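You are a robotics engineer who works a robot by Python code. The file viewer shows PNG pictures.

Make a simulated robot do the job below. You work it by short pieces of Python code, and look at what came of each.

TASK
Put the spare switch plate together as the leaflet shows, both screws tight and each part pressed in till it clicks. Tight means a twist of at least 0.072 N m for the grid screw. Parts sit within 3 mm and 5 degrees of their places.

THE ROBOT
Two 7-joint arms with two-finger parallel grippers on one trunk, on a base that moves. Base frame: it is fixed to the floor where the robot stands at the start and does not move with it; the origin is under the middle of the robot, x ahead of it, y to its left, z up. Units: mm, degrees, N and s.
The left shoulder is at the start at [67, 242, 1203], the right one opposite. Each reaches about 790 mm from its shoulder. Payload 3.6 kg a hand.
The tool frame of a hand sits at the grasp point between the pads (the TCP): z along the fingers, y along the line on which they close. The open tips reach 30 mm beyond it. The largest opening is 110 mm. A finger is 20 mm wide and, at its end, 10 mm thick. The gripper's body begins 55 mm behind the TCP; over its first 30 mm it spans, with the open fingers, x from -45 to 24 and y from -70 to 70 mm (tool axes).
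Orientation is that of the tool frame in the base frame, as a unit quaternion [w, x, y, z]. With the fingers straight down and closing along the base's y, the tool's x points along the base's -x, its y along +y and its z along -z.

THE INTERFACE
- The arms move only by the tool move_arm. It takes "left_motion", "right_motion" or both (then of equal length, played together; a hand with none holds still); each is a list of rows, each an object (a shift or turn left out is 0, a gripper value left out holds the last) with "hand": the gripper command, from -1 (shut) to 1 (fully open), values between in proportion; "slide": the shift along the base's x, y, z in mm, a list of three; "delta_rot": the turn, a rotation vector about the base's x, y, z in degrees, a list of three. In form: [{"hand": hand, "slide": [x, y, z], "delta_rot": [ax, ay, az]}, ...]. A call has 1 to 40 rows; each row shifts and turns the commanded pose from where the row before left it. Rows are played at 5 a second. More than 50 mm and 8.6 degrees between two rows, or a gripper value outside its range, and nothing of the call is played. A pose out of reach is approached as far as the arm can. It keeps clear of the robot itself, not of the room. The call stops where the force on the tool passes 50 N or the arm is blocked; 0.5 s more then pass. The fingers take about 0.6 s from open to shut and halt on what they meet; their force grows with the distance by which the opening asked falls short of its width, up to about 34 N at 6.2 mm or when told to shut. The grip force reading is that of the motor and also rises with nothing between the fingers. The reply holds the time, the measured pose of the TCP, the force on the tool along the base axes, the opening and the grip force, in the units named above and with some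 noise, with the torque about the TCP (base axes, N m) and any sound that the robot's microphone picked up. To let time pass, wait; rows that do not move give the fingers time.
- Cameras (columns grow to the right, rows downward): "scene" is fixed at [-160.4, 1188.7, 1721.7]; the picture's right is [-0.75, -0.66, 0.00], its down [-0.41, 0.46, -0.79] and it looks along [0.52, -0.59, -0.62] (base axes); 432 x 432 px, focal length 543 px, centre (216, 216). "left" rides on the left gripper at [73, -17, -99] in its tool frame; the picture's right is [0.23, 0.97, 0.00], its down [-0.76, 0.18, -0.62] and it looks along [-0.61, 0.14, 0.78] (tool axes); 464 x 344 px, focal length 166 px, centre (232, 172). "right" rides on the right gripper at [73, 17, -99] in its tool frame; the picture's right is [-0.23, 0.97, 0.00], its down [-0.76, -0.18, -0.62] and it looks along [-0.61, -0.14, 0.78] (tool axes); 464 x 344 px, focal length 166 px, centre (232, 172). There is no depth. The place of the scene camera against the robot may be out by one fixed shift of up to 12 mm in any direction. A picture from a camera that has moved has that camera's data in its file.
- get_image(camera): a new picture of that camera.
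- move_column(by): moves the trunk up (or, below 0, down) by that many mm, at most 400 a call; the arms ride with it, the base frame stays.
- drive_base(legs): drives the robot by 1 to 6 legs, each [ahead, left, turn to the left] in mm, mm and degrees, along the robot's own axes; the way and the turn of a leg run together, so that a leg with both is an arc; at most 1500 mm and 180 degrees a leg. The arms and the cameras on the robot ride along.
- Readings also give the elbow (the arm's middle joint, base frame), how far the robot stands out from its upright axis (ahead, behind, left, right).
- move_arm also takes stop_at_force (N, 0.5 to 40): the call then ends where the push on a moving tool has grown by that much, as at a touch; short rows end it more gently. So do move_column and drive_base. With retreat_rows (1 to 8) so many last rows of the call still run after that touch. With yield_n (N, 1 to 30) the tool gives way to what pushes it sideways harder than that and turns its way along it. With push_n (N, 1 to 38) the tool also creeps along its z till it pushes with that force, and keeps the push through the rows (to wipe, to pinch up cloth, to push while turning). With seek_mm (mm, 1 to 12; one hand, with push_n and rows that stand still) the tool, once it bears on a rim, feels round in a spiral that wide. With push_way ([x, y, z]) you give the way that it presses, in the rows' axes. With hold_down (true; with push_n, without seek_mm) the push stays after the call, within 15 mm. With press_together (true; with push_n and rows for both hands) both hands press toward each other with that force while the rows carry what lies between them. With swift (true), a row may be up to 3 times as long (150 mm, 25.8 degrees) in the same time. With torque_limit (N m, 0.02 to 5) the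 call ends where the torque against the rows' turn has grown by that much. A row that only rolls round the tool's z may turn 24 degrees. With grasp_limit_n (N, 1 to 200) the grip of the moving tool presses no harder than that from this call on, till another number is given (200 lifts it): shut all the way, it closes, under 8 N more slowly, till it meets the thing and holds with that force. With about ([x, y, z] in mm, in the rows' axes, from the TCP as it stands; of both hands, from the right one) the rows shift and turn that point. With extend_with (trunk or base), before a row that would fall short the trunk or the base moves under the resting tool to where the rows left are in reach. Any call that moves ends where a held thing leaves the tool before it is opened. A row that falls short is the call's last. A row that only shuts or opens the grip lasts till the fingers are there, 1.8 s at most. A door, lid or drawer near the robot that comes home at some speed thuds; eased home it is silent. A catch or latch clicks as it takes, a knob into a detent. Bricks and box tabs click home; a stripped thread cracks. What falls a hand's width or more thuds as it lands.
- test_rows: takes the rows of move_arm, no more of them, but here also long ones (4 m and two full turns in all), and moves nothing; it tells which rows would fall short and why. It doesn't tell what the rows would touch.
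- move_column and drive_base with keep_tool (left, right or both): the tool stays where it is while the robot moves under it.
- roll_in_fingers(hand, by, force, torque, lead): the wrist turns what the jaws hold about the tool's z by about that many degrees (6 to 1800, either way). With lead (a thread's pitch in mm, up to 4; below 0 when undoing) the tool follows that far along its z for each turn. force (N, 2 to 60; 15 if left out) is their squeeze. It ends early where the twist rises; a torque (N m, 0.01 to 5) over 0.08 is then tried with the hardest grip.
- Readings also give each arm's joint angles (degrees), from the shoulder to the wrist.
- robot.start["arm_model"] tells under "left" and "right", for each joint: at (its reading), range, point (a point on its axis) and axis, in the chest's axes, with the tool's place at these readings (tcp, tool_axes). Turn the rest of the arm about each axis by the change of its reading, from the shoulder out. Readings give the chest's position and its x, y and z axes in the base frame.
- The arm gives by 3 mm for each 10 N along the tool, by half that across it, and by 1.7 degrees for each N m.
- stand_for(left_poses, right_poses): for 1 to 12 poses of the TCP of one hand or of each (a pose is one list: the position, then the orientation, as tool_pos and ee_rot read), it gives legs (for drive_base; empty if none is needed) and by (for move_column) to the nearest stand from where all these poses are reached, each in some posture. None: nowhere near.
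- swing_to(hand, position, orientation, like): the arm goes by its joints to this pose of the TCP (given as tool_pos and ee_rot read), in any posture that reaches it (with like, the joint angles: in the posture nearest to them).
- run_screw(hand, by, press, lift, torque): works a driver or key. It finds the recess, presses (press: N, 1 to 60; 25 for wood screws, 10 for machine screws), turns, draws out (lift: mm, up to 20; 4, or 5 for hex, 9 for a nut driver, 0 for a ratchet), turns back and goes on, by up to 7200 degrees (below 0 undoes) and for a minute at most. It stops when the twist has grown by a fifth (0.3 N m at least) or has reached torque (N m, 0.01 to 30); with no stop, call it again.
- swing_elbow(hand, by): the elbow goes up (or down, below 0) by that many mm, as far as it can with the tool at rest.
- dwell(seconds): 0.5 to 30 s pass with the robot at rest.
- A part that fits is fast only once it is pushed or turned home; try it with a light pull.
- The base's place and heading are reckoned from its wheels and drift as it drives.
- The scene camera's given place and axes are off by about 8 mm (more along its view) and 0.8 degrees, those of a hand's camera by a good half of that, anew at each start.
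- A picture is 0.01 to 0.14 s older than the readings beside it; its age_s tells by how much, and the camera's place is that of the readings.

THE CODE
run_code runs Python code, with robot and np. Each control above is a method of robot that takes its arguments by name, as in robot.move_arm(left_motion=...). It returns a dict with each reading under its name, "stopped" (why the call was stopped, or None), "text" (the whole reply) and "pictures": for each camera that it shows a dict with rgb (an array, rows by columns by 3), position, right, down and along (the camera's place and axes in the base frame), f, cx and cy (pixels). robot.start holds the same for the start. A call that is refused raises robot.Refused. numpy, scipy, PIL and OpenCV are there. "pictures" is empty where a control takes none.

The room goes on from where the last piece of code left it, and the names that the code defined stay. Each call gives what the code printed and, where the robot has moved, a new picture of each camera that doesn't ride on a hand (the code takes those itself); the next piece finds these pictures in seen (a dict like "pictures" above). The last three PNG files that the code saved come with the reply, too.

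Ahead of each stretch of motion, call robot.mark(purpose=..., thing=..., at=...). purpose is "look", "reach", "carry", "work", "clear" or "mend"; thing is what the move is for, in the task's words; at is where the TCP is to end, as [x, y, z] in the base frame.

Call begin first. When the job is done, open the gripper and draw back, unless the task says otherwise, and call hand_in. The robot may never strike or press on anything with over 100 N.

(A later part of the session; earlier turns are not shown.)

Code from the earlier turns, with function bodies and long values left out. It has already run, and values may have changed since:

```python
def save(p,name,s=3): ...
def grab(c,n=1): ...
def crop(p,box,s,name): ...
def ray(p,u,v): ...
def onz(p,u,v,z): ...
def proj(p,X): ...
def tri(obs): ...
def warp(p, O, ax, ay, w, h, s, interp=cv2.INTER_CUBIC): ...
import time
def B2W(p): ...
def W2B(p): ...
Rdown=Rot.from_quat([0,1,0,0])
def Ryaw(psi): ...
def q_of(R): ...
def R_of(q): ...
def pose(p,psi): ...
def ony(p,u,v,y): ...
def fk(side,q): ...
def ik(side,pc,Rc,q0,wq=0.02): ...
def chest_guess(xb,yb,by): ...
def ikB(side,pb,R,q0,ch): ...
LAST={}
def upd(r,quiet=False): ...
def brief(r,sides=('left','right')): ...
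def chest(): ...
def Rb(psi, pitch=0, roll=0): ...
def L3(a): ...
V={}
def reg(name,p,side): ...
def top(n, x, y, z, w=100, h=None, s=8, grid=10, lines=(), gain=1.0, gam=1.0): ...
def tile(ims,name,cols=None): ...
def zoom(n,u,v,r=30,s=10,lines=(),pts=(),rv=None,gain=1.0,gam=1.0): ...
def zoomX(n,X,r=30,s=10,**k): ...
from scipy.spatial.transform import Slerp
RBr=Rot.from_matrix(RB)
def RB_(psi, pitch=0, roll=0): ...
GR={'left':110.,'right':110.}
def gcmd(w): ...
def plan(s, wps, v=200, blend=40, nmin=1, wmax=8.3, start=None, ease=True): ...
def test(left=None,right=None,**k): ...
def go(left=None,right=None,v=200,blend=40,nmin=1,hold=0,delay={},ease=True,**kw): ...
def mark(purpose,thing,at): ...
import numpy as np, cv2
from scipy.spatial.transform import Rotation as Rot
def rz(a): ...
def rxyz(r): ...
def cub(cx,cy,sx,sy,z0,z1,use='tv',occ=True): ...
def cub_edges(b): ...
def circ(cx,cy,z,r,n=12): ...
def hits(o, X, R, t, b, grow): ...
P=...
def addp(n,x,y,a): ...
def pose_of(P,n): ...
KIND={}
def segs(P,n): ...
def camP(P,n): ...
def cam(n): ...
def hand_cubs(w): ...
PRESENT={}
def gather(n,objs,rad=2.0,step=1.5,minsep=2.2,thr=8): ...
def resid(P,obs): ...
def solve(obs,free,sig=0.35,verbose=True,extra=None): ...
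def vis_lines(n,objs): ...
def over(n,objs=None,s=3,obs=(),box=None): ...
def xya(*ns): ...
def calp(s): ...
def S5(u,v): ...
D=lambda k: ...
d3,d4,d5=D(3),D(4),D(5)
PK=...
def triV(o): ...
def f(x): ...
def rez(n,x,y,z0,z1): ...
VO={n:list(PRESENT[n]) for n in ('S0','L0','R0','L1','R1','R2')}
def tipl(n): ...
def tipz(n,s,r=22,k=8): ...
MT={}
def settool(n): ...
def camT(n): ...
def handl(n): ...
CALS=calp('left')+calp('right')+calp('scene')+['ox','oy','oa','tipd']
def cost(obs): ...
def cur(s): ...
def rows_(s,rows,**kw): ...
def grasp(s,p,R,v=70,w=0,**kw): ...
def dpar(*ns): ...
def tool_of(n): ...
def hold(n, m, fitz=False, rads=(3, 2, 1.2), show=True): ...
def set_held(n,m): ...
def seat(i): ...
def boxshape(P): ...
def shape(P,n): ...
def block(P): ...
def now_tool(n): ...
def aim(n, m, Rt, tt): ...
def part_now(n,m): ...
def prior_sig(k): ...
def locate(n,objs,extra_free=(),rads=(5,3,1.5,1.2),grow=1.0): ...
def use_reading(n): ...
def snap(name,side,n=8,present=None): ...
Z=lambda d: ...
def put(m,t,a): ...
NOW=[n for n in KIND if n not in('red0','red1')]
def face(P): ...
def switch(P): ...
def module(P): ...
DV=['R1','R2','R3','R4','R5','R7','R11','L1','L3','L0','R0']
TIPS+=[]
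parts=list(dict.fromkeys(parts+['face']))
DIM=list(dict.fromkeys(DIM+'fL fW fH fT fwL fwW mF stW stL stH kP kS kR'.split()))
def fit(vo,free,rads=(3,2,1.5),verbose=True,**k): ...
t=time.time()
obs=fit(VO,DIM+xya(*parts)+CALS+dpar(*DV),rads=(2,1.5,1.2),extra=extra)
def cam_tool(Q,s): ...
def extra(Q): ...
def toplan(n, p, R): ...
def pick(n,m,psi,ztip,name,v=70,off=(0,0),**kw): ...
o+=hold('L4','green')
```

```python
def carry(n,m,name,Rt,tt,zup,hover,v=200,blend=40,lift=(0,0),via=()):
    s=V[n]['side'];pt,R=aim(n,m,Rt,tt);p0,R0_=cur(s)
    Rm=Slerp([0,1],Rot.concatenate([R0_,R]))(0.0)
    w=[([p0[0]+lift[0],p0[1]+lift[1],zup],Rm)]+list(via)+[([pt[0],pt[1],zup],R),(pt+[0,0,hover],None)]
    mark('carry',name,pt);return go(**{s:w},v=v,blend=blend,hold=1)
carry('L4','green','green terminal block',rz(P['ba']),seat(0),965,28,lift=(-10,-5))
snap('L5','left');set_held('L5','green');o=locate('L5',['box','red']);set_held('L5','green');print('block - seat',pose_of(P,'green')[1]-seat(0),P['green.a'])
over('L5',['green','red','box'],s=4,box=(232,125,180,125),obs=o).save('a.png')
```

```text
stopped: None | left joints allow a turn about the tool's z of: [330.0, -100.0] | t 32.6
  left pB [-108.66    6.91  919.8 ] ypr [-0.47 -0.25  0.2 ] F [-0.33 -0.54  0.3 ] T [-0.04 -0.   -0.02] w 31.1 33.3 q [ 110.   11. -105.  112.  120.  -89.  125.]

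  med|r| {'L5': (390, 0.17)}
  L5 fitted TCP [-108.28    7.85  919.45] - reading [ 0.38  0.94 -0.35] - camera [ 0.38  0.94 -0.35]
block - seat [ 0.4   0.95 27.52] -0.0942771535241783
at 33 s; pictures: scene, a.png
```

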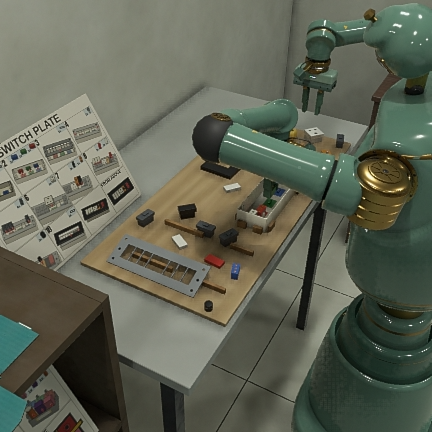

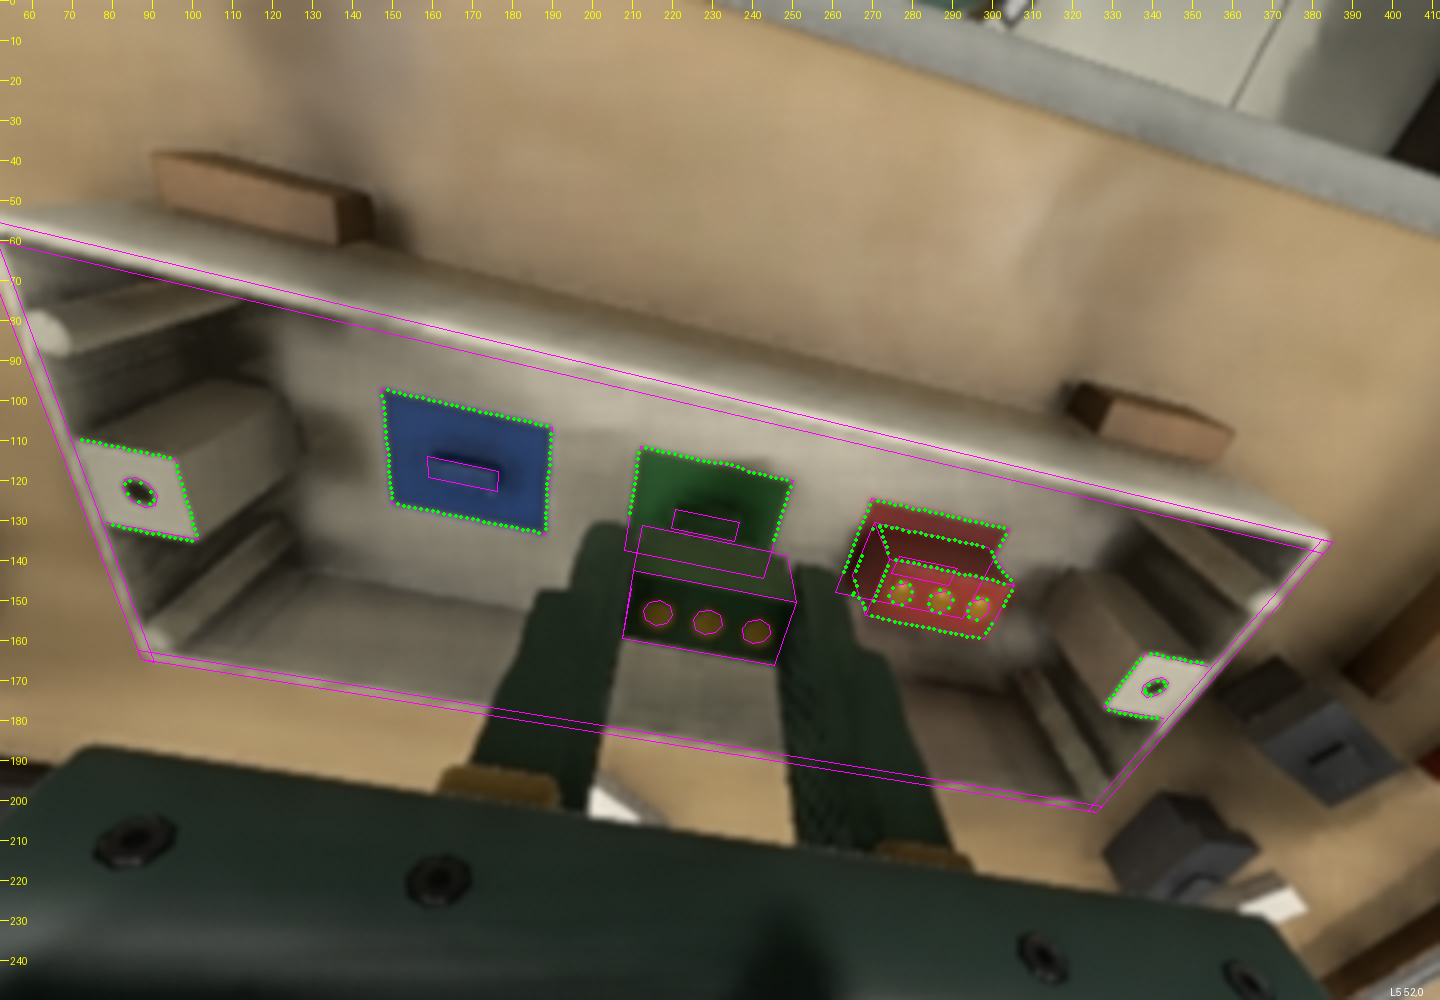

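```python
def lower(n,m,name,Rt,tt,pre=12,over_=1.5,f=8):
    s=V[n]['side'];pt,R=aim(n,m,Rt,tt);mark('carry',name,pt)
    r=go(**{s:[(pt+[0,0,pre],R),(pt+[0,0,-over_],None)]},v=25,blend=4,stop_at_force=f)
    e=part_now(n,m)-tt;print('  part - place',e);return e
def press(s,name,N=20,rows=3,**kw):
    mark('work',name,cur(s)[0]);return rows_(s,[{}]*rows,push_n=N,**kw)
def pull(s,extra_=1.3):
    F=LAST[s+'_wrist_force'][2];d=max(F,0)/3.0+extra_;z0=LAST[s+'_tool_pos'][2]
    r=rows_(s,[Z(d*.6),Z(d*.4),{},{},{}]);print('  pull: rose',round(r[s+'_tool_pos'][2]-z0,2),'mean force',r[s+'_mean force']);return r
e=lower('L5','green','green terminal block',rz(P['ba']),seat(0))
if e[2]<2.5:
    r=press('left','green terminal block');print(part_now('L5','green')-seat(0))
    if 'heard' in r['text']: pull('left')
snap('L6','left');set_held('L6','green');o=locate('L6',['box','red']);set_held('L6','green');print('block - seat',pose_of(P,'green')[1]-seat(0),P['green.a'])
over('L6',['green','red','box'],s=4,box=(232,125,180,125),obs=o).save('a.png')
```

```text
stopped: stopped in row 8 (left hand): the force on the tool changed by as much as was asked; the commanded pose now lies on the row's line, as far along as the tool got | left joints allow a turn about the tool's z of: [330.0, -100.0] / stopped in row 8 (left hand): the force on the tool changed by as much as was asked; the commanded pose now lies on the row's line, as far along as the tool got | t 34.7
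  left pB [-108.81    5.4   897.2 ] ypr [-0.59 -0.62  0.39] F [1.38 2.86 1.2 ] T [ 0.08 -0.04  0.03] w 31.1 33.8 q [ 107.   10. -106.  111.  116.  -89.  126.]
  part - place [ 0.5  -0.44  4.93]

  med|r| {'L6': (407, 0.15)}
  L6 fitted TCP [-109.26    5.76  896.85] - reading [-0.45  0.36 -0.35] - camera [-0.45  0.36 -0.35]
block - seat [-0.37 -0.96  4.94] -0.15875147812593465
at 35 s; pictures: scene, a.png
```

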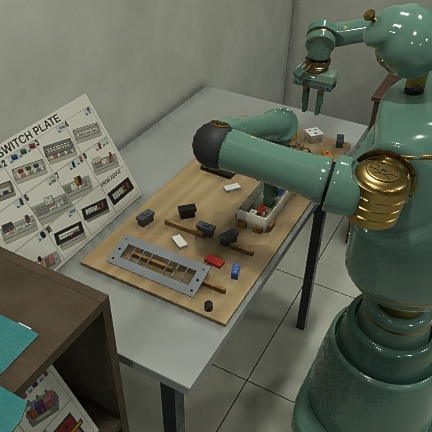

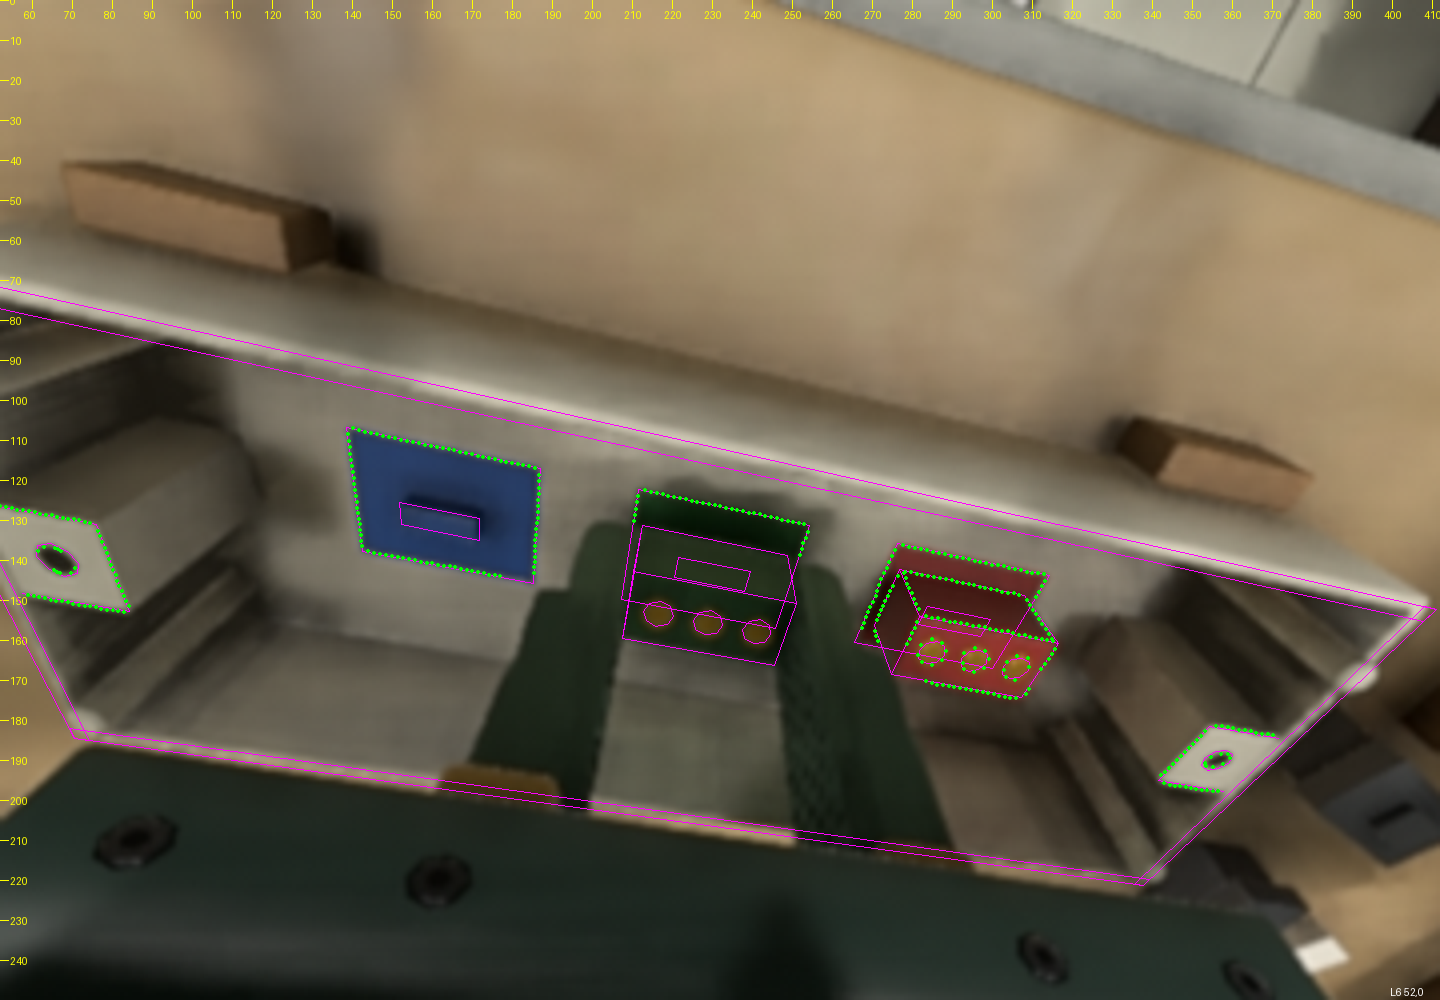

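```python
def prior_sig(k):
    if k.endswith('.f'): return 1.0
    if '.c' in k: return ([6,6,12][int(k[-1])] if int(k[-1])<3 else 0.45)*(1.6 if k.startswith('scene') else 1)
    if '.d' in k: return 0.8 if int(k[-1])<3 else 0.2
    return None
def ypr(R): return (Rot.from_matrix(R)*Rdown.inv()).as_euler('ZYX',degrees=True)
def locate(n,objs,extra_free=(),rads=(5,3,1.5,1.2),grow=1.0):
    V[n]['grow']=grow
    o=fit({n:objs},dpar(n)+list(extra_free),rads=rads,verbose=bool(extra_free))
    tp,tR=tool_of(n);rs=np.abs(np.concatenate(resid(P,o)))
    print(' ',n,'fitted TCP',tp,'- reading',tp-V[n]['rp'],'ypr',ypr(tR),'reading',ypr(V[n]['rR']),'n',len(rs),'med',np.median(rs).round(2));return o
for n in('L5','L6'):
    set_held(n,'green');locate(n,['box','red']);set_held(n,'green');print('block - seat',pose_of(P,'green')[1]-seat(0),P['green.a'])
pt,R=aim('L6','green',rz(P['ba']),seat(0));p0=cur('left')[0];print(pt-p0)
mark('carry','green terminal block',pt)
r=go(left=[([pt[0],pt[1],p0[2]+0.3],R),(pt+[0,0,-1.5],None)],v=8,blend=0,stop_at_force=8,ease=False)
e=part_now('L6','green')-seat(0);print(e)
snap('L7','left');set_held('L7','green');o=locate('L7',['box','red']);set_held('L7','green');print('block - seat',pose_of(P,'green')[1]-seat(0),P['green.a'])
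```

```text
L5 fitted TCP [-108.27    7.78  919.45] - reading [ 0.39  0.87 -0.35] ypr [-0.35 -0.21  0.2 ] reading [-0.47 -0.25  0.2 ] n 389 med 0.17
block - seat [ 0.4   0.91 27.52] -0.06333031236456613
  L6 fitted TCP [-109.22    5.73  896.85] - reading [-0.41  0.33 -0.35] ypr [-0.43 -0.47  0.46] reading [-0.59 -0.62  0.39] n 407 med 0.15
block - seat [-0.38 -0.97  4.93] -0.14043272582706023
[ 0.62  1.17 -4.93]
code12:25: RuntimeWarning: invalid value encountered in divide
  m=(t>=i-a)&(t<=i+b);u=np.where(t[m]<i,0.5*(t[m]-i+a)/a,0.5+0.5*(t[m]-i)/b)[:,None]
Traceback (most recent call last):
  File "code40", line 17, in <module>
    r=go(left=[([pt[0],pt[1],p0[2]+0.3],R),(pt+[0,0,-1.5],None)],v=8,blend=0,stop_at_force=8,ease=False)
  File "code12", line 53, in go
    rows,g[s]=plan(s,w,v,blend,nmin,ease=ease);a[s+'_motion']=[{'slide':[0,0,0]}]*delay.get(s,0)+rows
              ~~~~^^^^^^^^^^^^^^^^^^^^^^^^^^^^
  File "code12", line 29, in plan
    N=max(nmin,int(np.ceil(c[-1]+(1.7 if ease and c[-1]>1.5 else 0))))
               ~~~^^^^^^^^^^^^^^^^^^^^^^^^^^^^^^^^^^^^^^^^^^^^^^^^^^^
ValueError: cannot convert float NaN to integer
at 35 s; pictures: none, as the robot has not moved
```

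```python
r=go(left=[([pt[0],pt[1],p0[2]+0.3],R),(pt+[0,0,-1.5],None)],v=8,blend=0.05,stop_at_force=8,ease=False)
e=part_now('L6','green')-seat(0);print(e)
snap('L7','left');set_held('L7','green');o=locate('L7',['box','red']);set_held('L7','green');print('block - seat',pose_of(P,'green')[1]-seat(0),P['green.a'])
```

```text
stopped: None | left joints allow a turn about the tool's z of: [330.0, -100.0] | t 36.1
  left pB [-108.35    5.6   892.5 ] ypr [-0.47  0.35 -0.08] F [0.7  0.35 3.8 ] T [ 0.07 -0.02  0.03] w 31.1 34.3 q [ 106.   11. -106.  110.  116.  -88.  125.]
[-0.56 -1.07  0.22]
  L7 fitted TCP [-107.96    6.51  892.1 ] - reading [ 0.39  0.91 -0.4 ] ypr [-0.37  0.41  0.06] reading [-0.47  0.35 -0.08] n 406 med 0.16
block - seat [ 0.31 -0.45  0.17] -0.08064622607874197
at 36 s; pictures: scene
```

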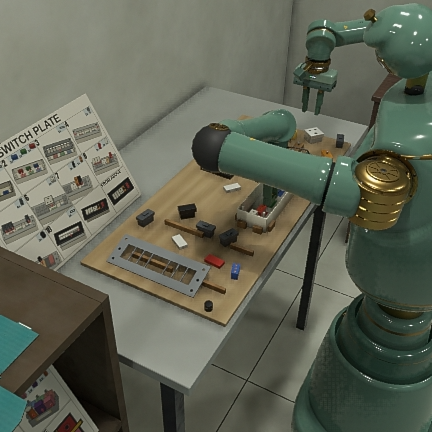

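```python
r=press('left','green terminal block');print(part_now('L7','green')-seat(0))
if 'heard' in r['text']: pull('left',1.6)
snap('L8','left');set_held('L8','green');o=locate('L8',['box','red']);set_held('L8','green');print('block - seat',pose_of(P,'green')[1]-seat(0),P['green.a'])
```

```text
stopped: None | left joints allow a turn about the tool's z of: [330.0, -100.0] / heard: snap | t 37.0
  left pB [-107.46    5.91  892.4 ] ypr [-0.47 -0.04  0.34] F [-1.26  2.96 19.2 ] T [ 0.28 -0.08 -0.02] w 31.1 33.7 q [ 106.   11. -106.  110.  115.  -88.  125.]
  cur [-107.46    5.91  892.4 ]
[1.46 0.12 0.07]
stopped: None | left joints allow a turn about the tool's z of: [330.0, -100.0] | t 38.1
  left pB [-107.26    5.86  892.7 ] ypr [-0.47  0.3   0.38] F [ 0.75  1.47 -0.9 ] T [ 0.19 -0.06  0.01] w 31.1 34.1 q [ 106.   11. -106.  110.  116.  -88.  125.]
  cur [-107.26    5.86  892.7 ]
  pull: rose 0.3 mean force [0.62, 1.9, -1.21]
  L8 fitted TCP [-108.05    6.72  890.98] - reading [-0.79  0.86 -1.72] ypr [-0.38  0.33  0.36] reading [-0.47  0.3   0.38] n 421 med 0.16
block - seat [ 0.27 -0.05 -0.94] -0.0983169883270823
at 38 s; pictures: scene
```

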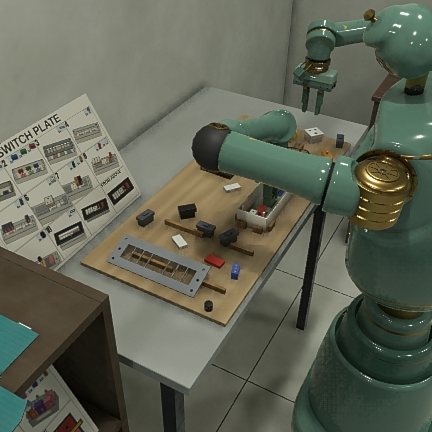

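```python
def release(s,name,w):
    mark('clear',name,cur(s)[0]+[0,0,50]);r=rows_(s,[{'hand':gcmd(w)}]);GR[s]=float(w);return r
def reach(s,m,name,psi,w,zup,zh,ztip=7,v=200,pre=(),off=(0,0)):
    t=pose_of(P,m)[1]+[off[0],off[1],0];p0=cur(s)[0]
    wp=[([p0[0],p0[1],zup],None,None)]+list(pre)+[([t[0],t[1],zup],RB_(psi),w),([t[0],t[1],zh],None,None)]
    test(**{s:wp});mark('reach',name,[t[0],t[1],t[2]+ztip+30]);return wp
put('green',seat(0),P['ba'])
wp=reach('left','blue','blue terminal block',P['blue.a'],52,955,925)
release('left','green terminal block',41)
wp=reach('left','blue','blue terminal block',P['blue.a'],52,955,925)
go(left=wp,hold=1)
snap('L9','left');o=locate('L9',['rkR','swC','board','swB']);o+=fit({'L9':['blue']},xya('blue'))
over('L9',['blue','rkR','swC','board','swB'],obs=o).save('a.png')
```

```text
[11] every row is in reach
stopped: None | left joints allow a turn about the tool's z of: [330.0, -100.0] | t 38.7
  left pB [-108.66    5.57  892.5 ] ypr [-0.58  0.13 -0.1 ] F [-0.22  0.36 -1.1 ] T [ 0.02  0.03 -0.03] w 41.1 0.2 q [ 106.   11. -106.  111.  115.  -88.  125.]
  cur [-108.66    5.57  892.5 ]
[11] every row is in reach
stopped: None | left joints allow a turn about the tool's z of: [290.0, -60.0] | t 41.4
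  left pB [-150.21  291.63  926.2 ] ypr [17.17  0.31 -0.27] F [ 0.58 -0.14  0.  ] T [-0.01  0.01 -0.02] w 51.9 0.0 q [ 117.   73. -114.  141.  116.  -97.  114.]
  L9 fitted TCP [-150.2   291.78  925.8 ] - reading [ 0.01  0.14 -0.4 ] ypr [17.2   0.35 -0.29] reading [17.17  0.31 -0.27] n 220 med 0.16
blue.x=-149.75(0.10) blue.y=289.91(0.11) blue.a=17.85(0.62)
  med|r| {'L9': (117, 0.15)}
at 41 s; pictures: scene, a.png
```

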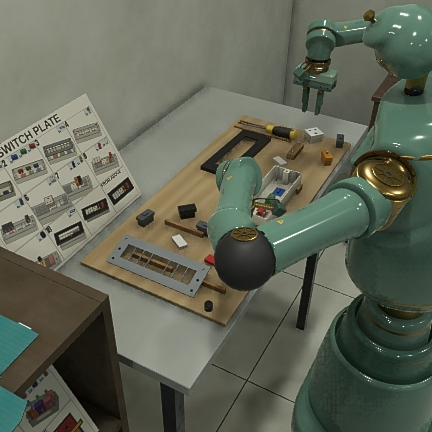

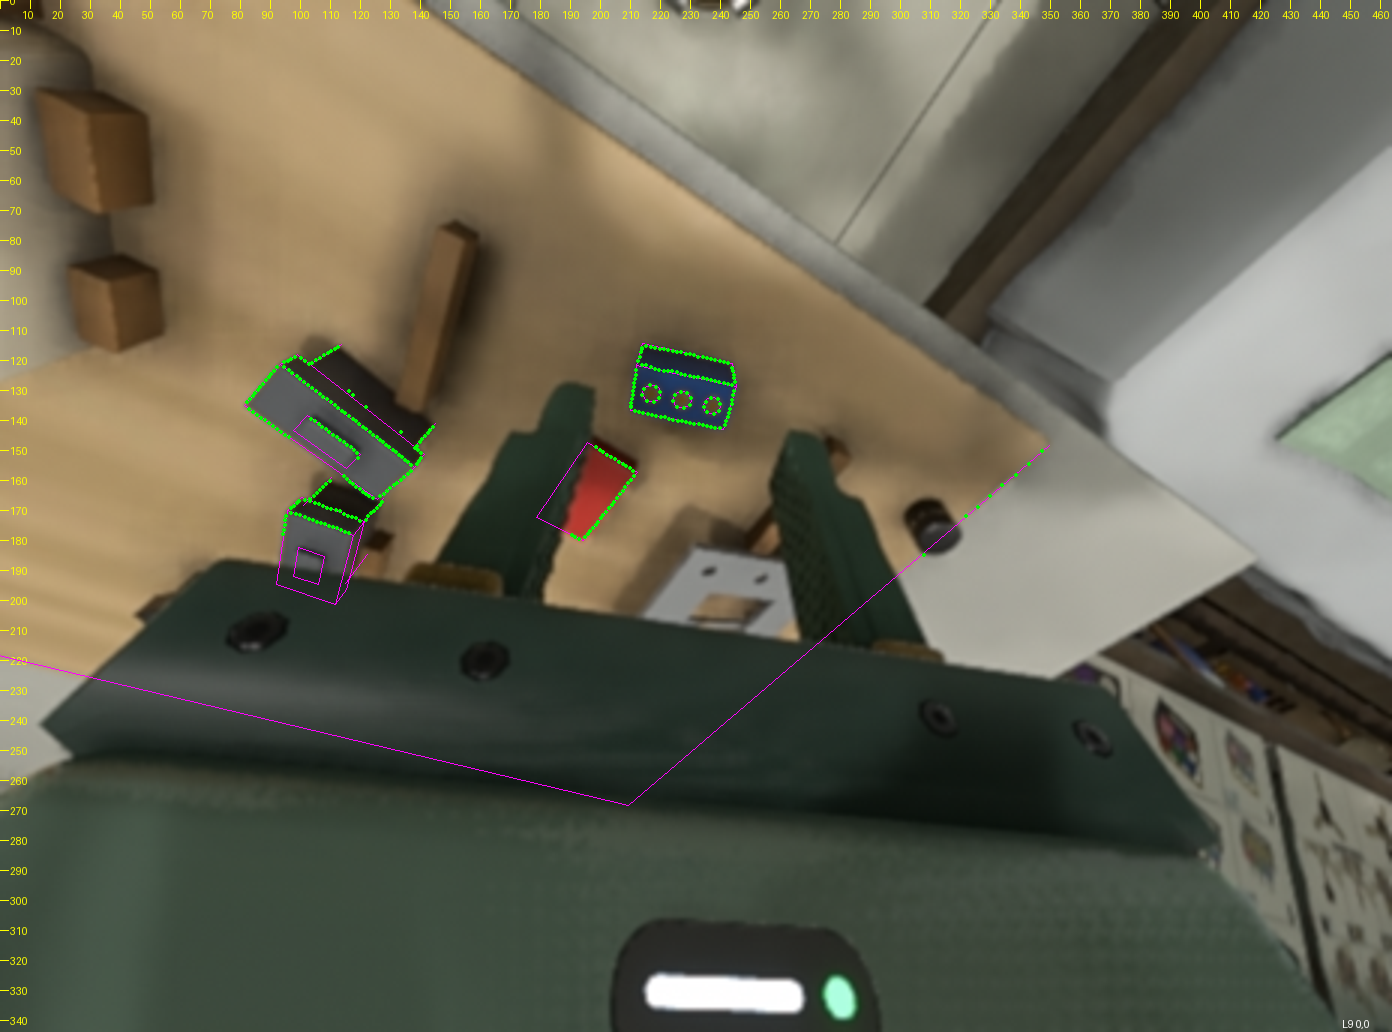

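```python
pick('L9','blue',P['blue.a'],7,'blue terminal block')
snap('L10','left');o=locate('L10',['rkR','swC','board','swB']);o+=hold('L10','blue')
im1=over('L10',['blue'],s=7,box=(232,150,50,40),obs=o)
assert 29<LAST['left_width']<33
carry('L10','blue','blue terminal block',rz(P['ba']),seat(-1),965,12)
def check(n,side,m,objs,tt,at=0):
    snap(n,side);set_held(n,m);o=locate(n,objs);set_held(n,m);print('  part - place',pose_of(P,m)[1]-tt,'yaw',round((P[m+'.a']-at+90)%180-90,2));return o
o=check('L11','left','blue',['box','red','green'],seat(-1),P['ba'])
tile([im1,over('L11',['blue','green','box'],s=3,box=(232,125,120,100),obs=o)],'a.png')
```

```text
target [-149.76  289.77  887.4 ]
stopped: None | left joints allow a turn about the tool's z of: [290.0, -60.0] | t 43.9
  left pB [-148.01  289.17  886.5 ] ypr [18.11 -0.03  0.11] F [-0.07 -0.29  0.2 ] T [0.01 0.02 0.  ] w 31.2 33.8 q [ 110.   71. -116.  139.  106.  -92.  115.]
  cur [-148.01  289.17  886.5 ]
  L10 fitted TCP [-148.57  289.42  886.42] - reading [-0.56  0.25 -0.08] ypr [18.2   0.07  0.16] reading [18.11 -0.03  0.11] n 164 med 0.22
blue.x=-148.88(0.10) blue.y=289.93(0.16) blue.a=18.23(0.56)
  med|r| {'L10': (130, 0.13)}
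in hand [ 0.09  0.49 36.42] yaw 179.97615625759298
stopped: None | left joints allow a turn about the tool's z of: [330.0, -90.0] | t 47.2
  left pB [-107.78  -52.85  901.2 ] ypr [-0.13 -0.17  0.44] F [ 0.54 -0.33 -0.1 ] T [ 0.   -0.03  0.01] w 31.2 34.0 q [ 108.    0. -105.  101.  120.  -88.  126.]
  L11 fitted TCP [-107.94  -51.56  900.65] - reading [-0.15  1.29 -0.55] ypr [-0.18  0.02  0.47] reading [-0.13 -0.17  0.44] n 464 med 0.14
  part - place [0.13 0.02 9.64] yaw -0.03
at 47 s; pictures: scene, a.png
```

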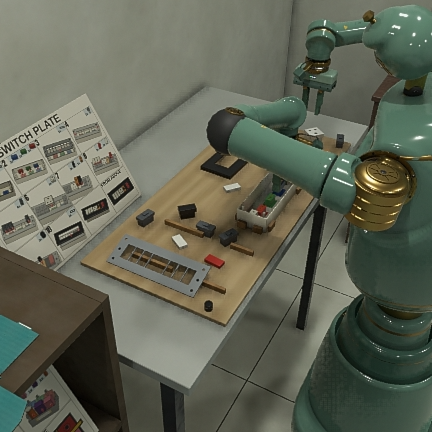

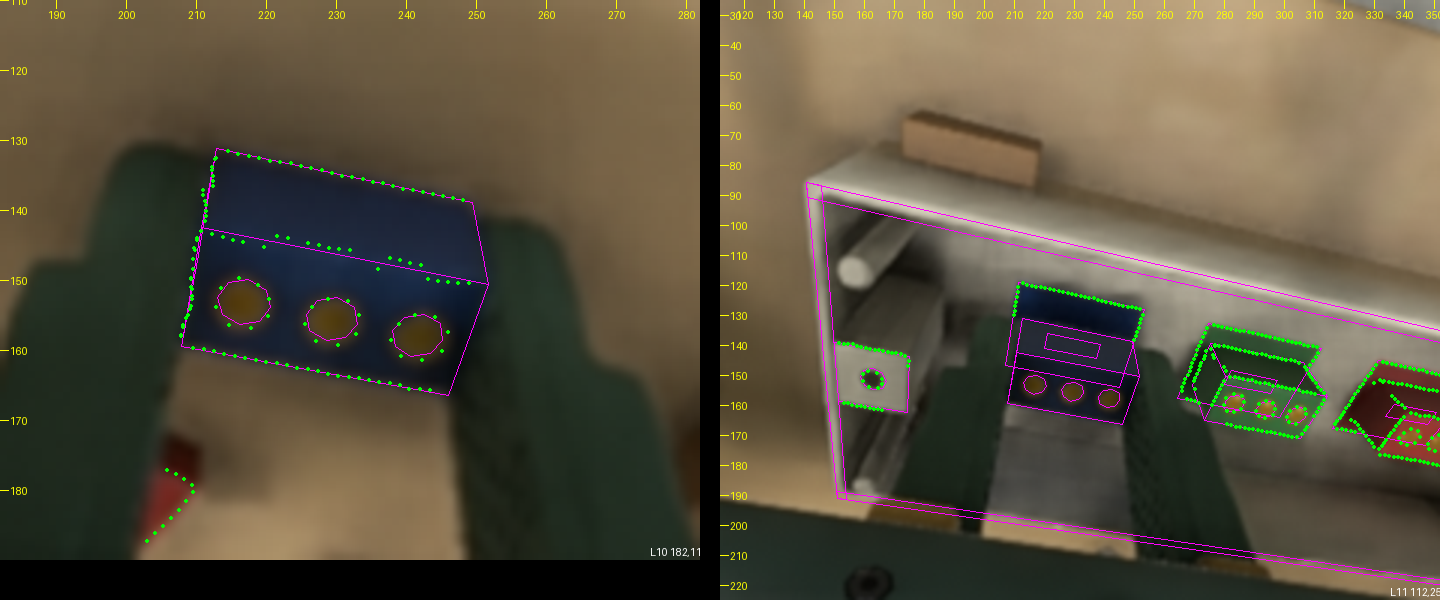

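```python
e=lower('L11','blue','blue terminal block',rz(P['ba']),seat(-1),pre=6.5)
if e[2]<2.5:
    r=press('left','blue terminal block')
    if 'heard' in r['text']: pull('left',1.8)
o=check('L12','left','blue',['box','red','green'],seat(-1),P['ba'])
```

```text
stopped: None | left joints allow a turn about the tool's z of: [330.0, -90.0] | t 48.3
  left pB [-107.87  -51.9   890.1 ] ypr [-0.13  0.01 -0.11] F [0.04 0.61 1.  ] T [-0.   -0.01  0.  ] w 31.2 34.0 q [ 106.    0. -106.  101.  118.  -87.  125.]
  part - place [-0.07  0.61 -1.46]
stopped: None | left joints allow a turn about the tool's z of: [330.0, -90.0] / heard: snap | t 49.0
  left pB [-106.63  -51.88  889.5 ] ypr [-0.13 -0.15  0.33] F [ 2.35  3.05 19.9 ] T [0.4  0.02 0.04] w 31.2 33.7 q [ 106.    0. -106.  100.  118.  -88.  125.]
  cur [-106.63  -51.88  889.5 ]
stopped: None | left joints allow a turn about the tool's z of: [330.0, -90.0] | t 50.1
  left pB [-106.75  -51.96  889.6 ] ypr [-0.13 -0.17  0.44] F [ 1.42  2.13 -1.  ] T [0.05 0.03 0.  ] w 31.2 34.0 q [ 106.   -0. -106.  100.  118.  -87.  125.]
  cur [-106.75  -51.96  889.6 ]
  pull: rose 0.1 mean force [0.61, 2.36, -1.19]
  L12 fitted TCP [-106.68  -51.15  888.61] - reading [ 0.08  0.8  -0.99] ypr [-0.11  0.09  0.4 ] reading [-0.13 -0.17  0.44] n 477 med 0.18
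  part - place [ 1.34  0.38 -2.4 ] yaw 0.04
at 50 s; pictures: scene
```

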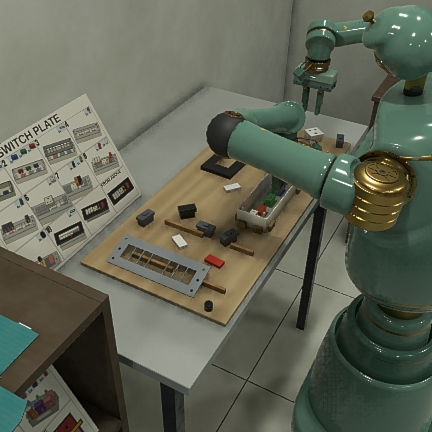

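```python
def grid(P):
    L,W,T=P['gL'],P['gW'],P['gT'];sl,pt,bar=P['gsL'],P['gP'],P['gB']
    cs=[cub(0,0,W,L,-T,0,'t',False)];ex=[]
    for y,w in [(k*pt,pt-bar) for k in(-3.5,-2.5,-1.5,1.5,2.5,3.5)]+[(0,2*pt-bar)]:
        cs+=[cub(0,y,sl,w,-T,0,'t',False)]
    cs+=[cub(s*(W+sl)/4,0,(W-sl)/2,L,-T,0,'') for s in(1,-1)]+[cub(0,s*(L/2+4*pt-bar/2)/2,W,L/2-4*pt+bar/2,-T,0,'') for s in(1,-1)]
    for s in(1,-1):
        ex+=circ(0,s*P['ghY'],0,P['ghR'],8)
        for t_ in(1,-1): ex+=circ(t_*P['gpX'],s*P['gpY'],0,P['gpR'],8)
    return cs,ex
KIND['grid']=grid
P.update(gL=230.,gW=80.,gT=3.,gsL=38.,gP=23.5,gB=2.5,ghY=105.,ghR=2.6,gpX=28.,gpY=105.,gpR=2.8)
G={k:triV(PK[k])[0] for k in('g1','g2','g3','g5','g6')};print(G)
c=(G['g2']+G['g5'])/2;addp('grid',c[0],c[1],90);P.update({'grid.z':c[2]-P['zb'],'grid.rx':-19.,'grid.ry':0.})
GV=['S0','L0','L1','R1','L9','L10']
for n in GV:PRESENT[n]=PRESENT[n]+['grid']
NOW.append('grid')
GP=xya('grid')+['grid.z','grid.rx','grid.ry']
o=fit({n:['grid'] for n in GV},GP+'gL gW gsL gP ghY gpX gpY'.split(),rads=(2,1.5,1.2))
tile([over('L1',['grid'],s=9,box=(190,143,30,48),obs=o),over('L10',['grid'],s=9,box=(240,200,45,48),obs=o)],'a.png')
tile([zoom('S0',158,266,58,12,rv=36),over('S0',['grid'],s=12,box=(158,266,58,36),obs=o)],'b.png',1)
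tile([zoom('R1',405,105,40,8,rv=58),zoom('L9',240,195,40,8,rv=25,gam=.8)],'c.png')
```

```text
{'g1': array([-93.11, 333.14, 876.72]), 'g2': array([-93.33, 360.31, 867.56]), 'g3': array([-92.92, 386.68, 858.85]), 'g5': array([116.57, 360.46, 867.58]), 'g6': array([116.5 , 386.64, 858.9 ])}
grid.x=11.87(0.22) grid.y=360.07(0.09) grid.a=89.86(0.08) grid.z=17.50(0.12) grid.rx=-17.98(0.18) grid.ry=-0.03(0.11) gL=231.84(0.54) gW=81.20(0.26) gsL=38.41(0.25) gP=23.29(0.07) ghY=105.00(15.00) gpX=28.00(15.00) gpY=105.00(15.00)
  med|r| {'S0': (267, 0.12), 'L0': (151, 0.15), 'L1': (202, 0.15), 'R1': (204, 0.09), 'L9': (40, 0.14)}
at 50 s; pictures: a.png, b.png, c.png
```

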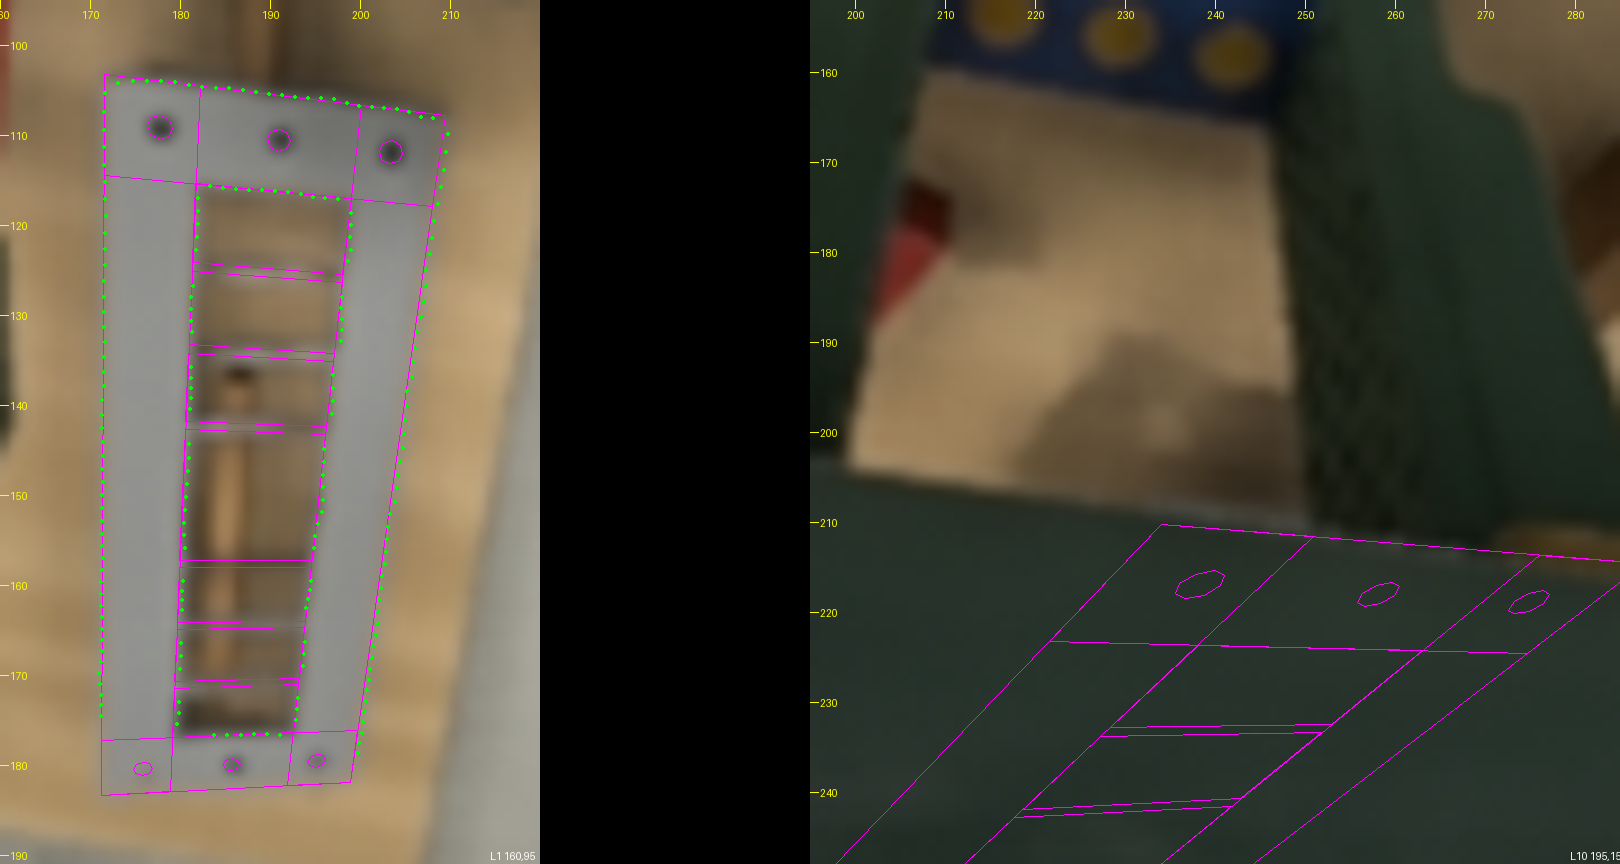

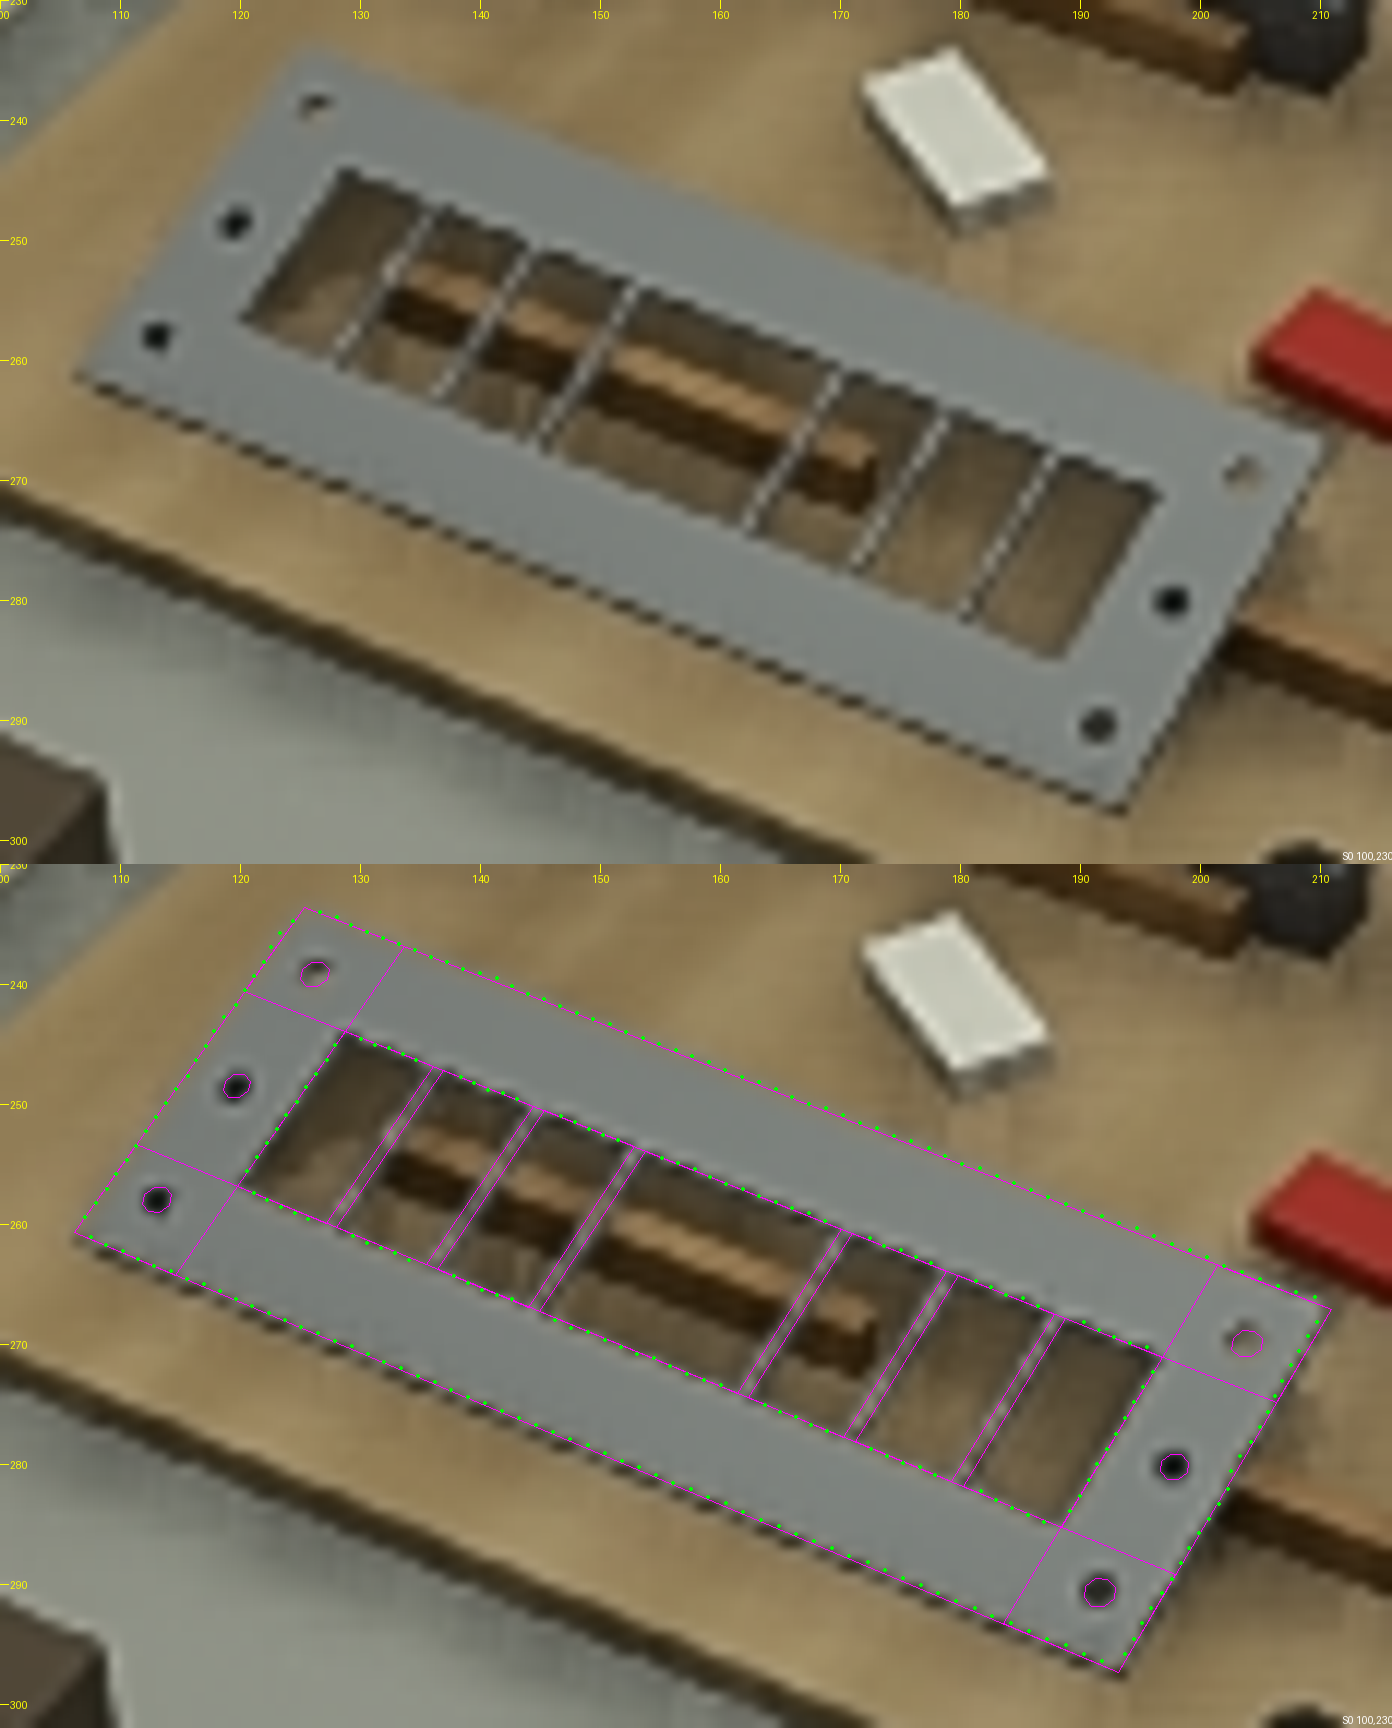

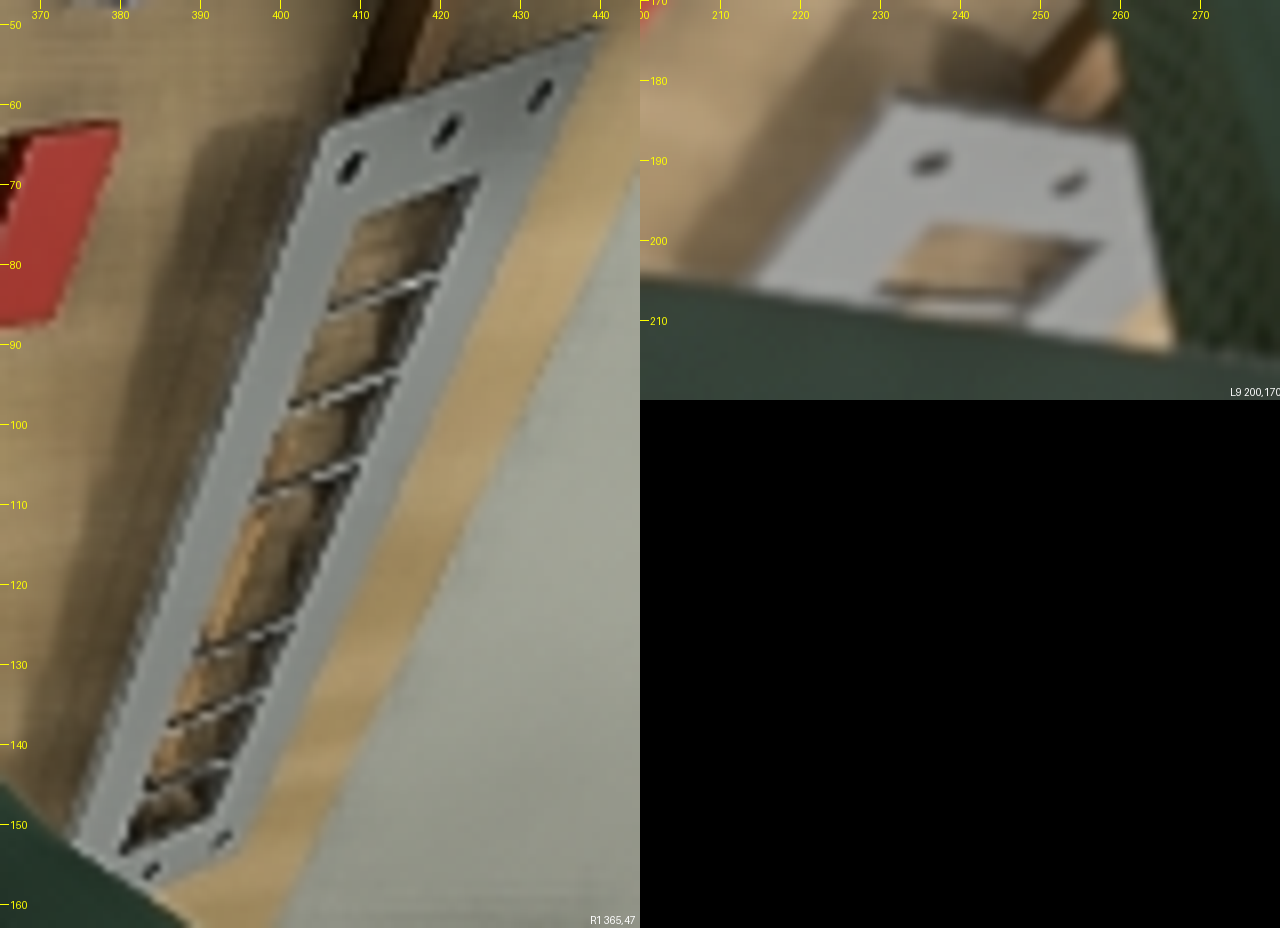

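```python
for o_ in [dict(R7=(148.5,117.5),R5=(172,104.5),L5=(368,151),L6=(391,169.5)),dict(R7=(280,85.5),R5=(268.5,80),R1=d4(1163,433)),dict(L11=(157,116),L5=(64,83),R1=d4(727,397))]:
    print(triV(o_))
def strip(P): return [cub(0,0,P['spL'],P['spW'],0,P['spH'],'tv')],[]
def strip2(P): return [cub(0,0,P['sqL'],P['spW'],0,P['spH'],'tv')],[]
KIND['st1']=strip;KIND['st2']=strip2;KIND['st3']=strip;KIND['st4']=strip2
P.update(spL=115.,sqL=60.,spW=8.,spH=14.);addp('st1',30,350,0);addp('st2',-130,350,0);addp('st3',30,213,0);addp('st4',-130,213,0)
ST=['st1','st2','st3','st4']
for n in GV:PRESENT[n]=PRESENT[n]+ST
o=fit({n:ST for n in GV},['st%d.%s'%(i,c) for i in(1,2,3,4) for c in 'xy']+['spL','sqL','spW','spH'],rads=(3,2,1.5,1.2))
tile([over('S0',ST,s=8,box=(190,255,70,45),obs=o),over('L9',ST,s=5,box=(200,140,110,72),obs=o)],'a.png',1)
Rg,tg=pose_of(P,'grid')
Rp=Rot.from_rotvec(np.radians([P['grid.rx'],P['grid.ry'],0]))*RB_(P['grid.a']-180)
print(Rp.as_matrix(),Rg)
pg=tg+Rg@[6.5,0,30-6.5]
print(pg)
p0=cur('left')[0]
test(left=[(p0+[0,0,70],None),(pg+Rg@[0,0,70],Rp),(pg,None),(pg+Rg@[0,0,70],None),([-108,8,960],RB_(0))])
print(ikB('left',pg,RBr*Rp,[90,50,-85,95,110,-110,0],chest()))
```

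```text
(array([-135.53,  112.52,  902.65]), [array([0.08, 0.08]), array([ 0.04, -0.07]), array([ 0.06, -0.21]), array([0.01, 0.2 ])])
(array([-79.88, 112.49, 903.07]), [array([-0.31, -0.24]), array([-0.14,  0.11]), array([-0.02,  0.11])])
(array([-144.39,  -86.54,  917.51]), [array([13.96, -0.01]), array([-4.86, -5.41]), array([-1.83,  2.42])])
st1.x=29.77(0.84) st1.y=352.21(0.22) st2.x=-127.80(0.23) st2.y=352.60(0.14) st3.x=33.22(1.46) st3.y=212.46(0.42) st4.x=-127.72(0.15) st4.y=212.38(0.06) spL=112.26(1.65) sqL=60.07(0.25) spW=7.62(0.09) spH=14.20(0.13)
  med|r| {'S0': (136, 0.11), 'L0': (1, 0.22), 'L1': (81, 0.21), 'R1': (132, 0.14), 'L9': (128, 0.15), 'L10': (150, 0.11)}
[[ 0.    1.    0.  ]
 [ 0.95 -0.   -0.31]
 [-0.31  0.   -0.95]] [[ 0.   -1.   -0.  ]
 [ 0.95  0.    0.31]
 [-0.31 -0.    0.95]]
[ 11.88 373.5  887.85]
[28] every row is in reach
(array([ 79.24,  67.02, -74.34,  93.12, 126.16, -93.96, -38.62]), np.float64(0.007481567453755713), array([-259.64,  529.9 , 1092.61]))
at 50 s; pictures: scene, a.png
```

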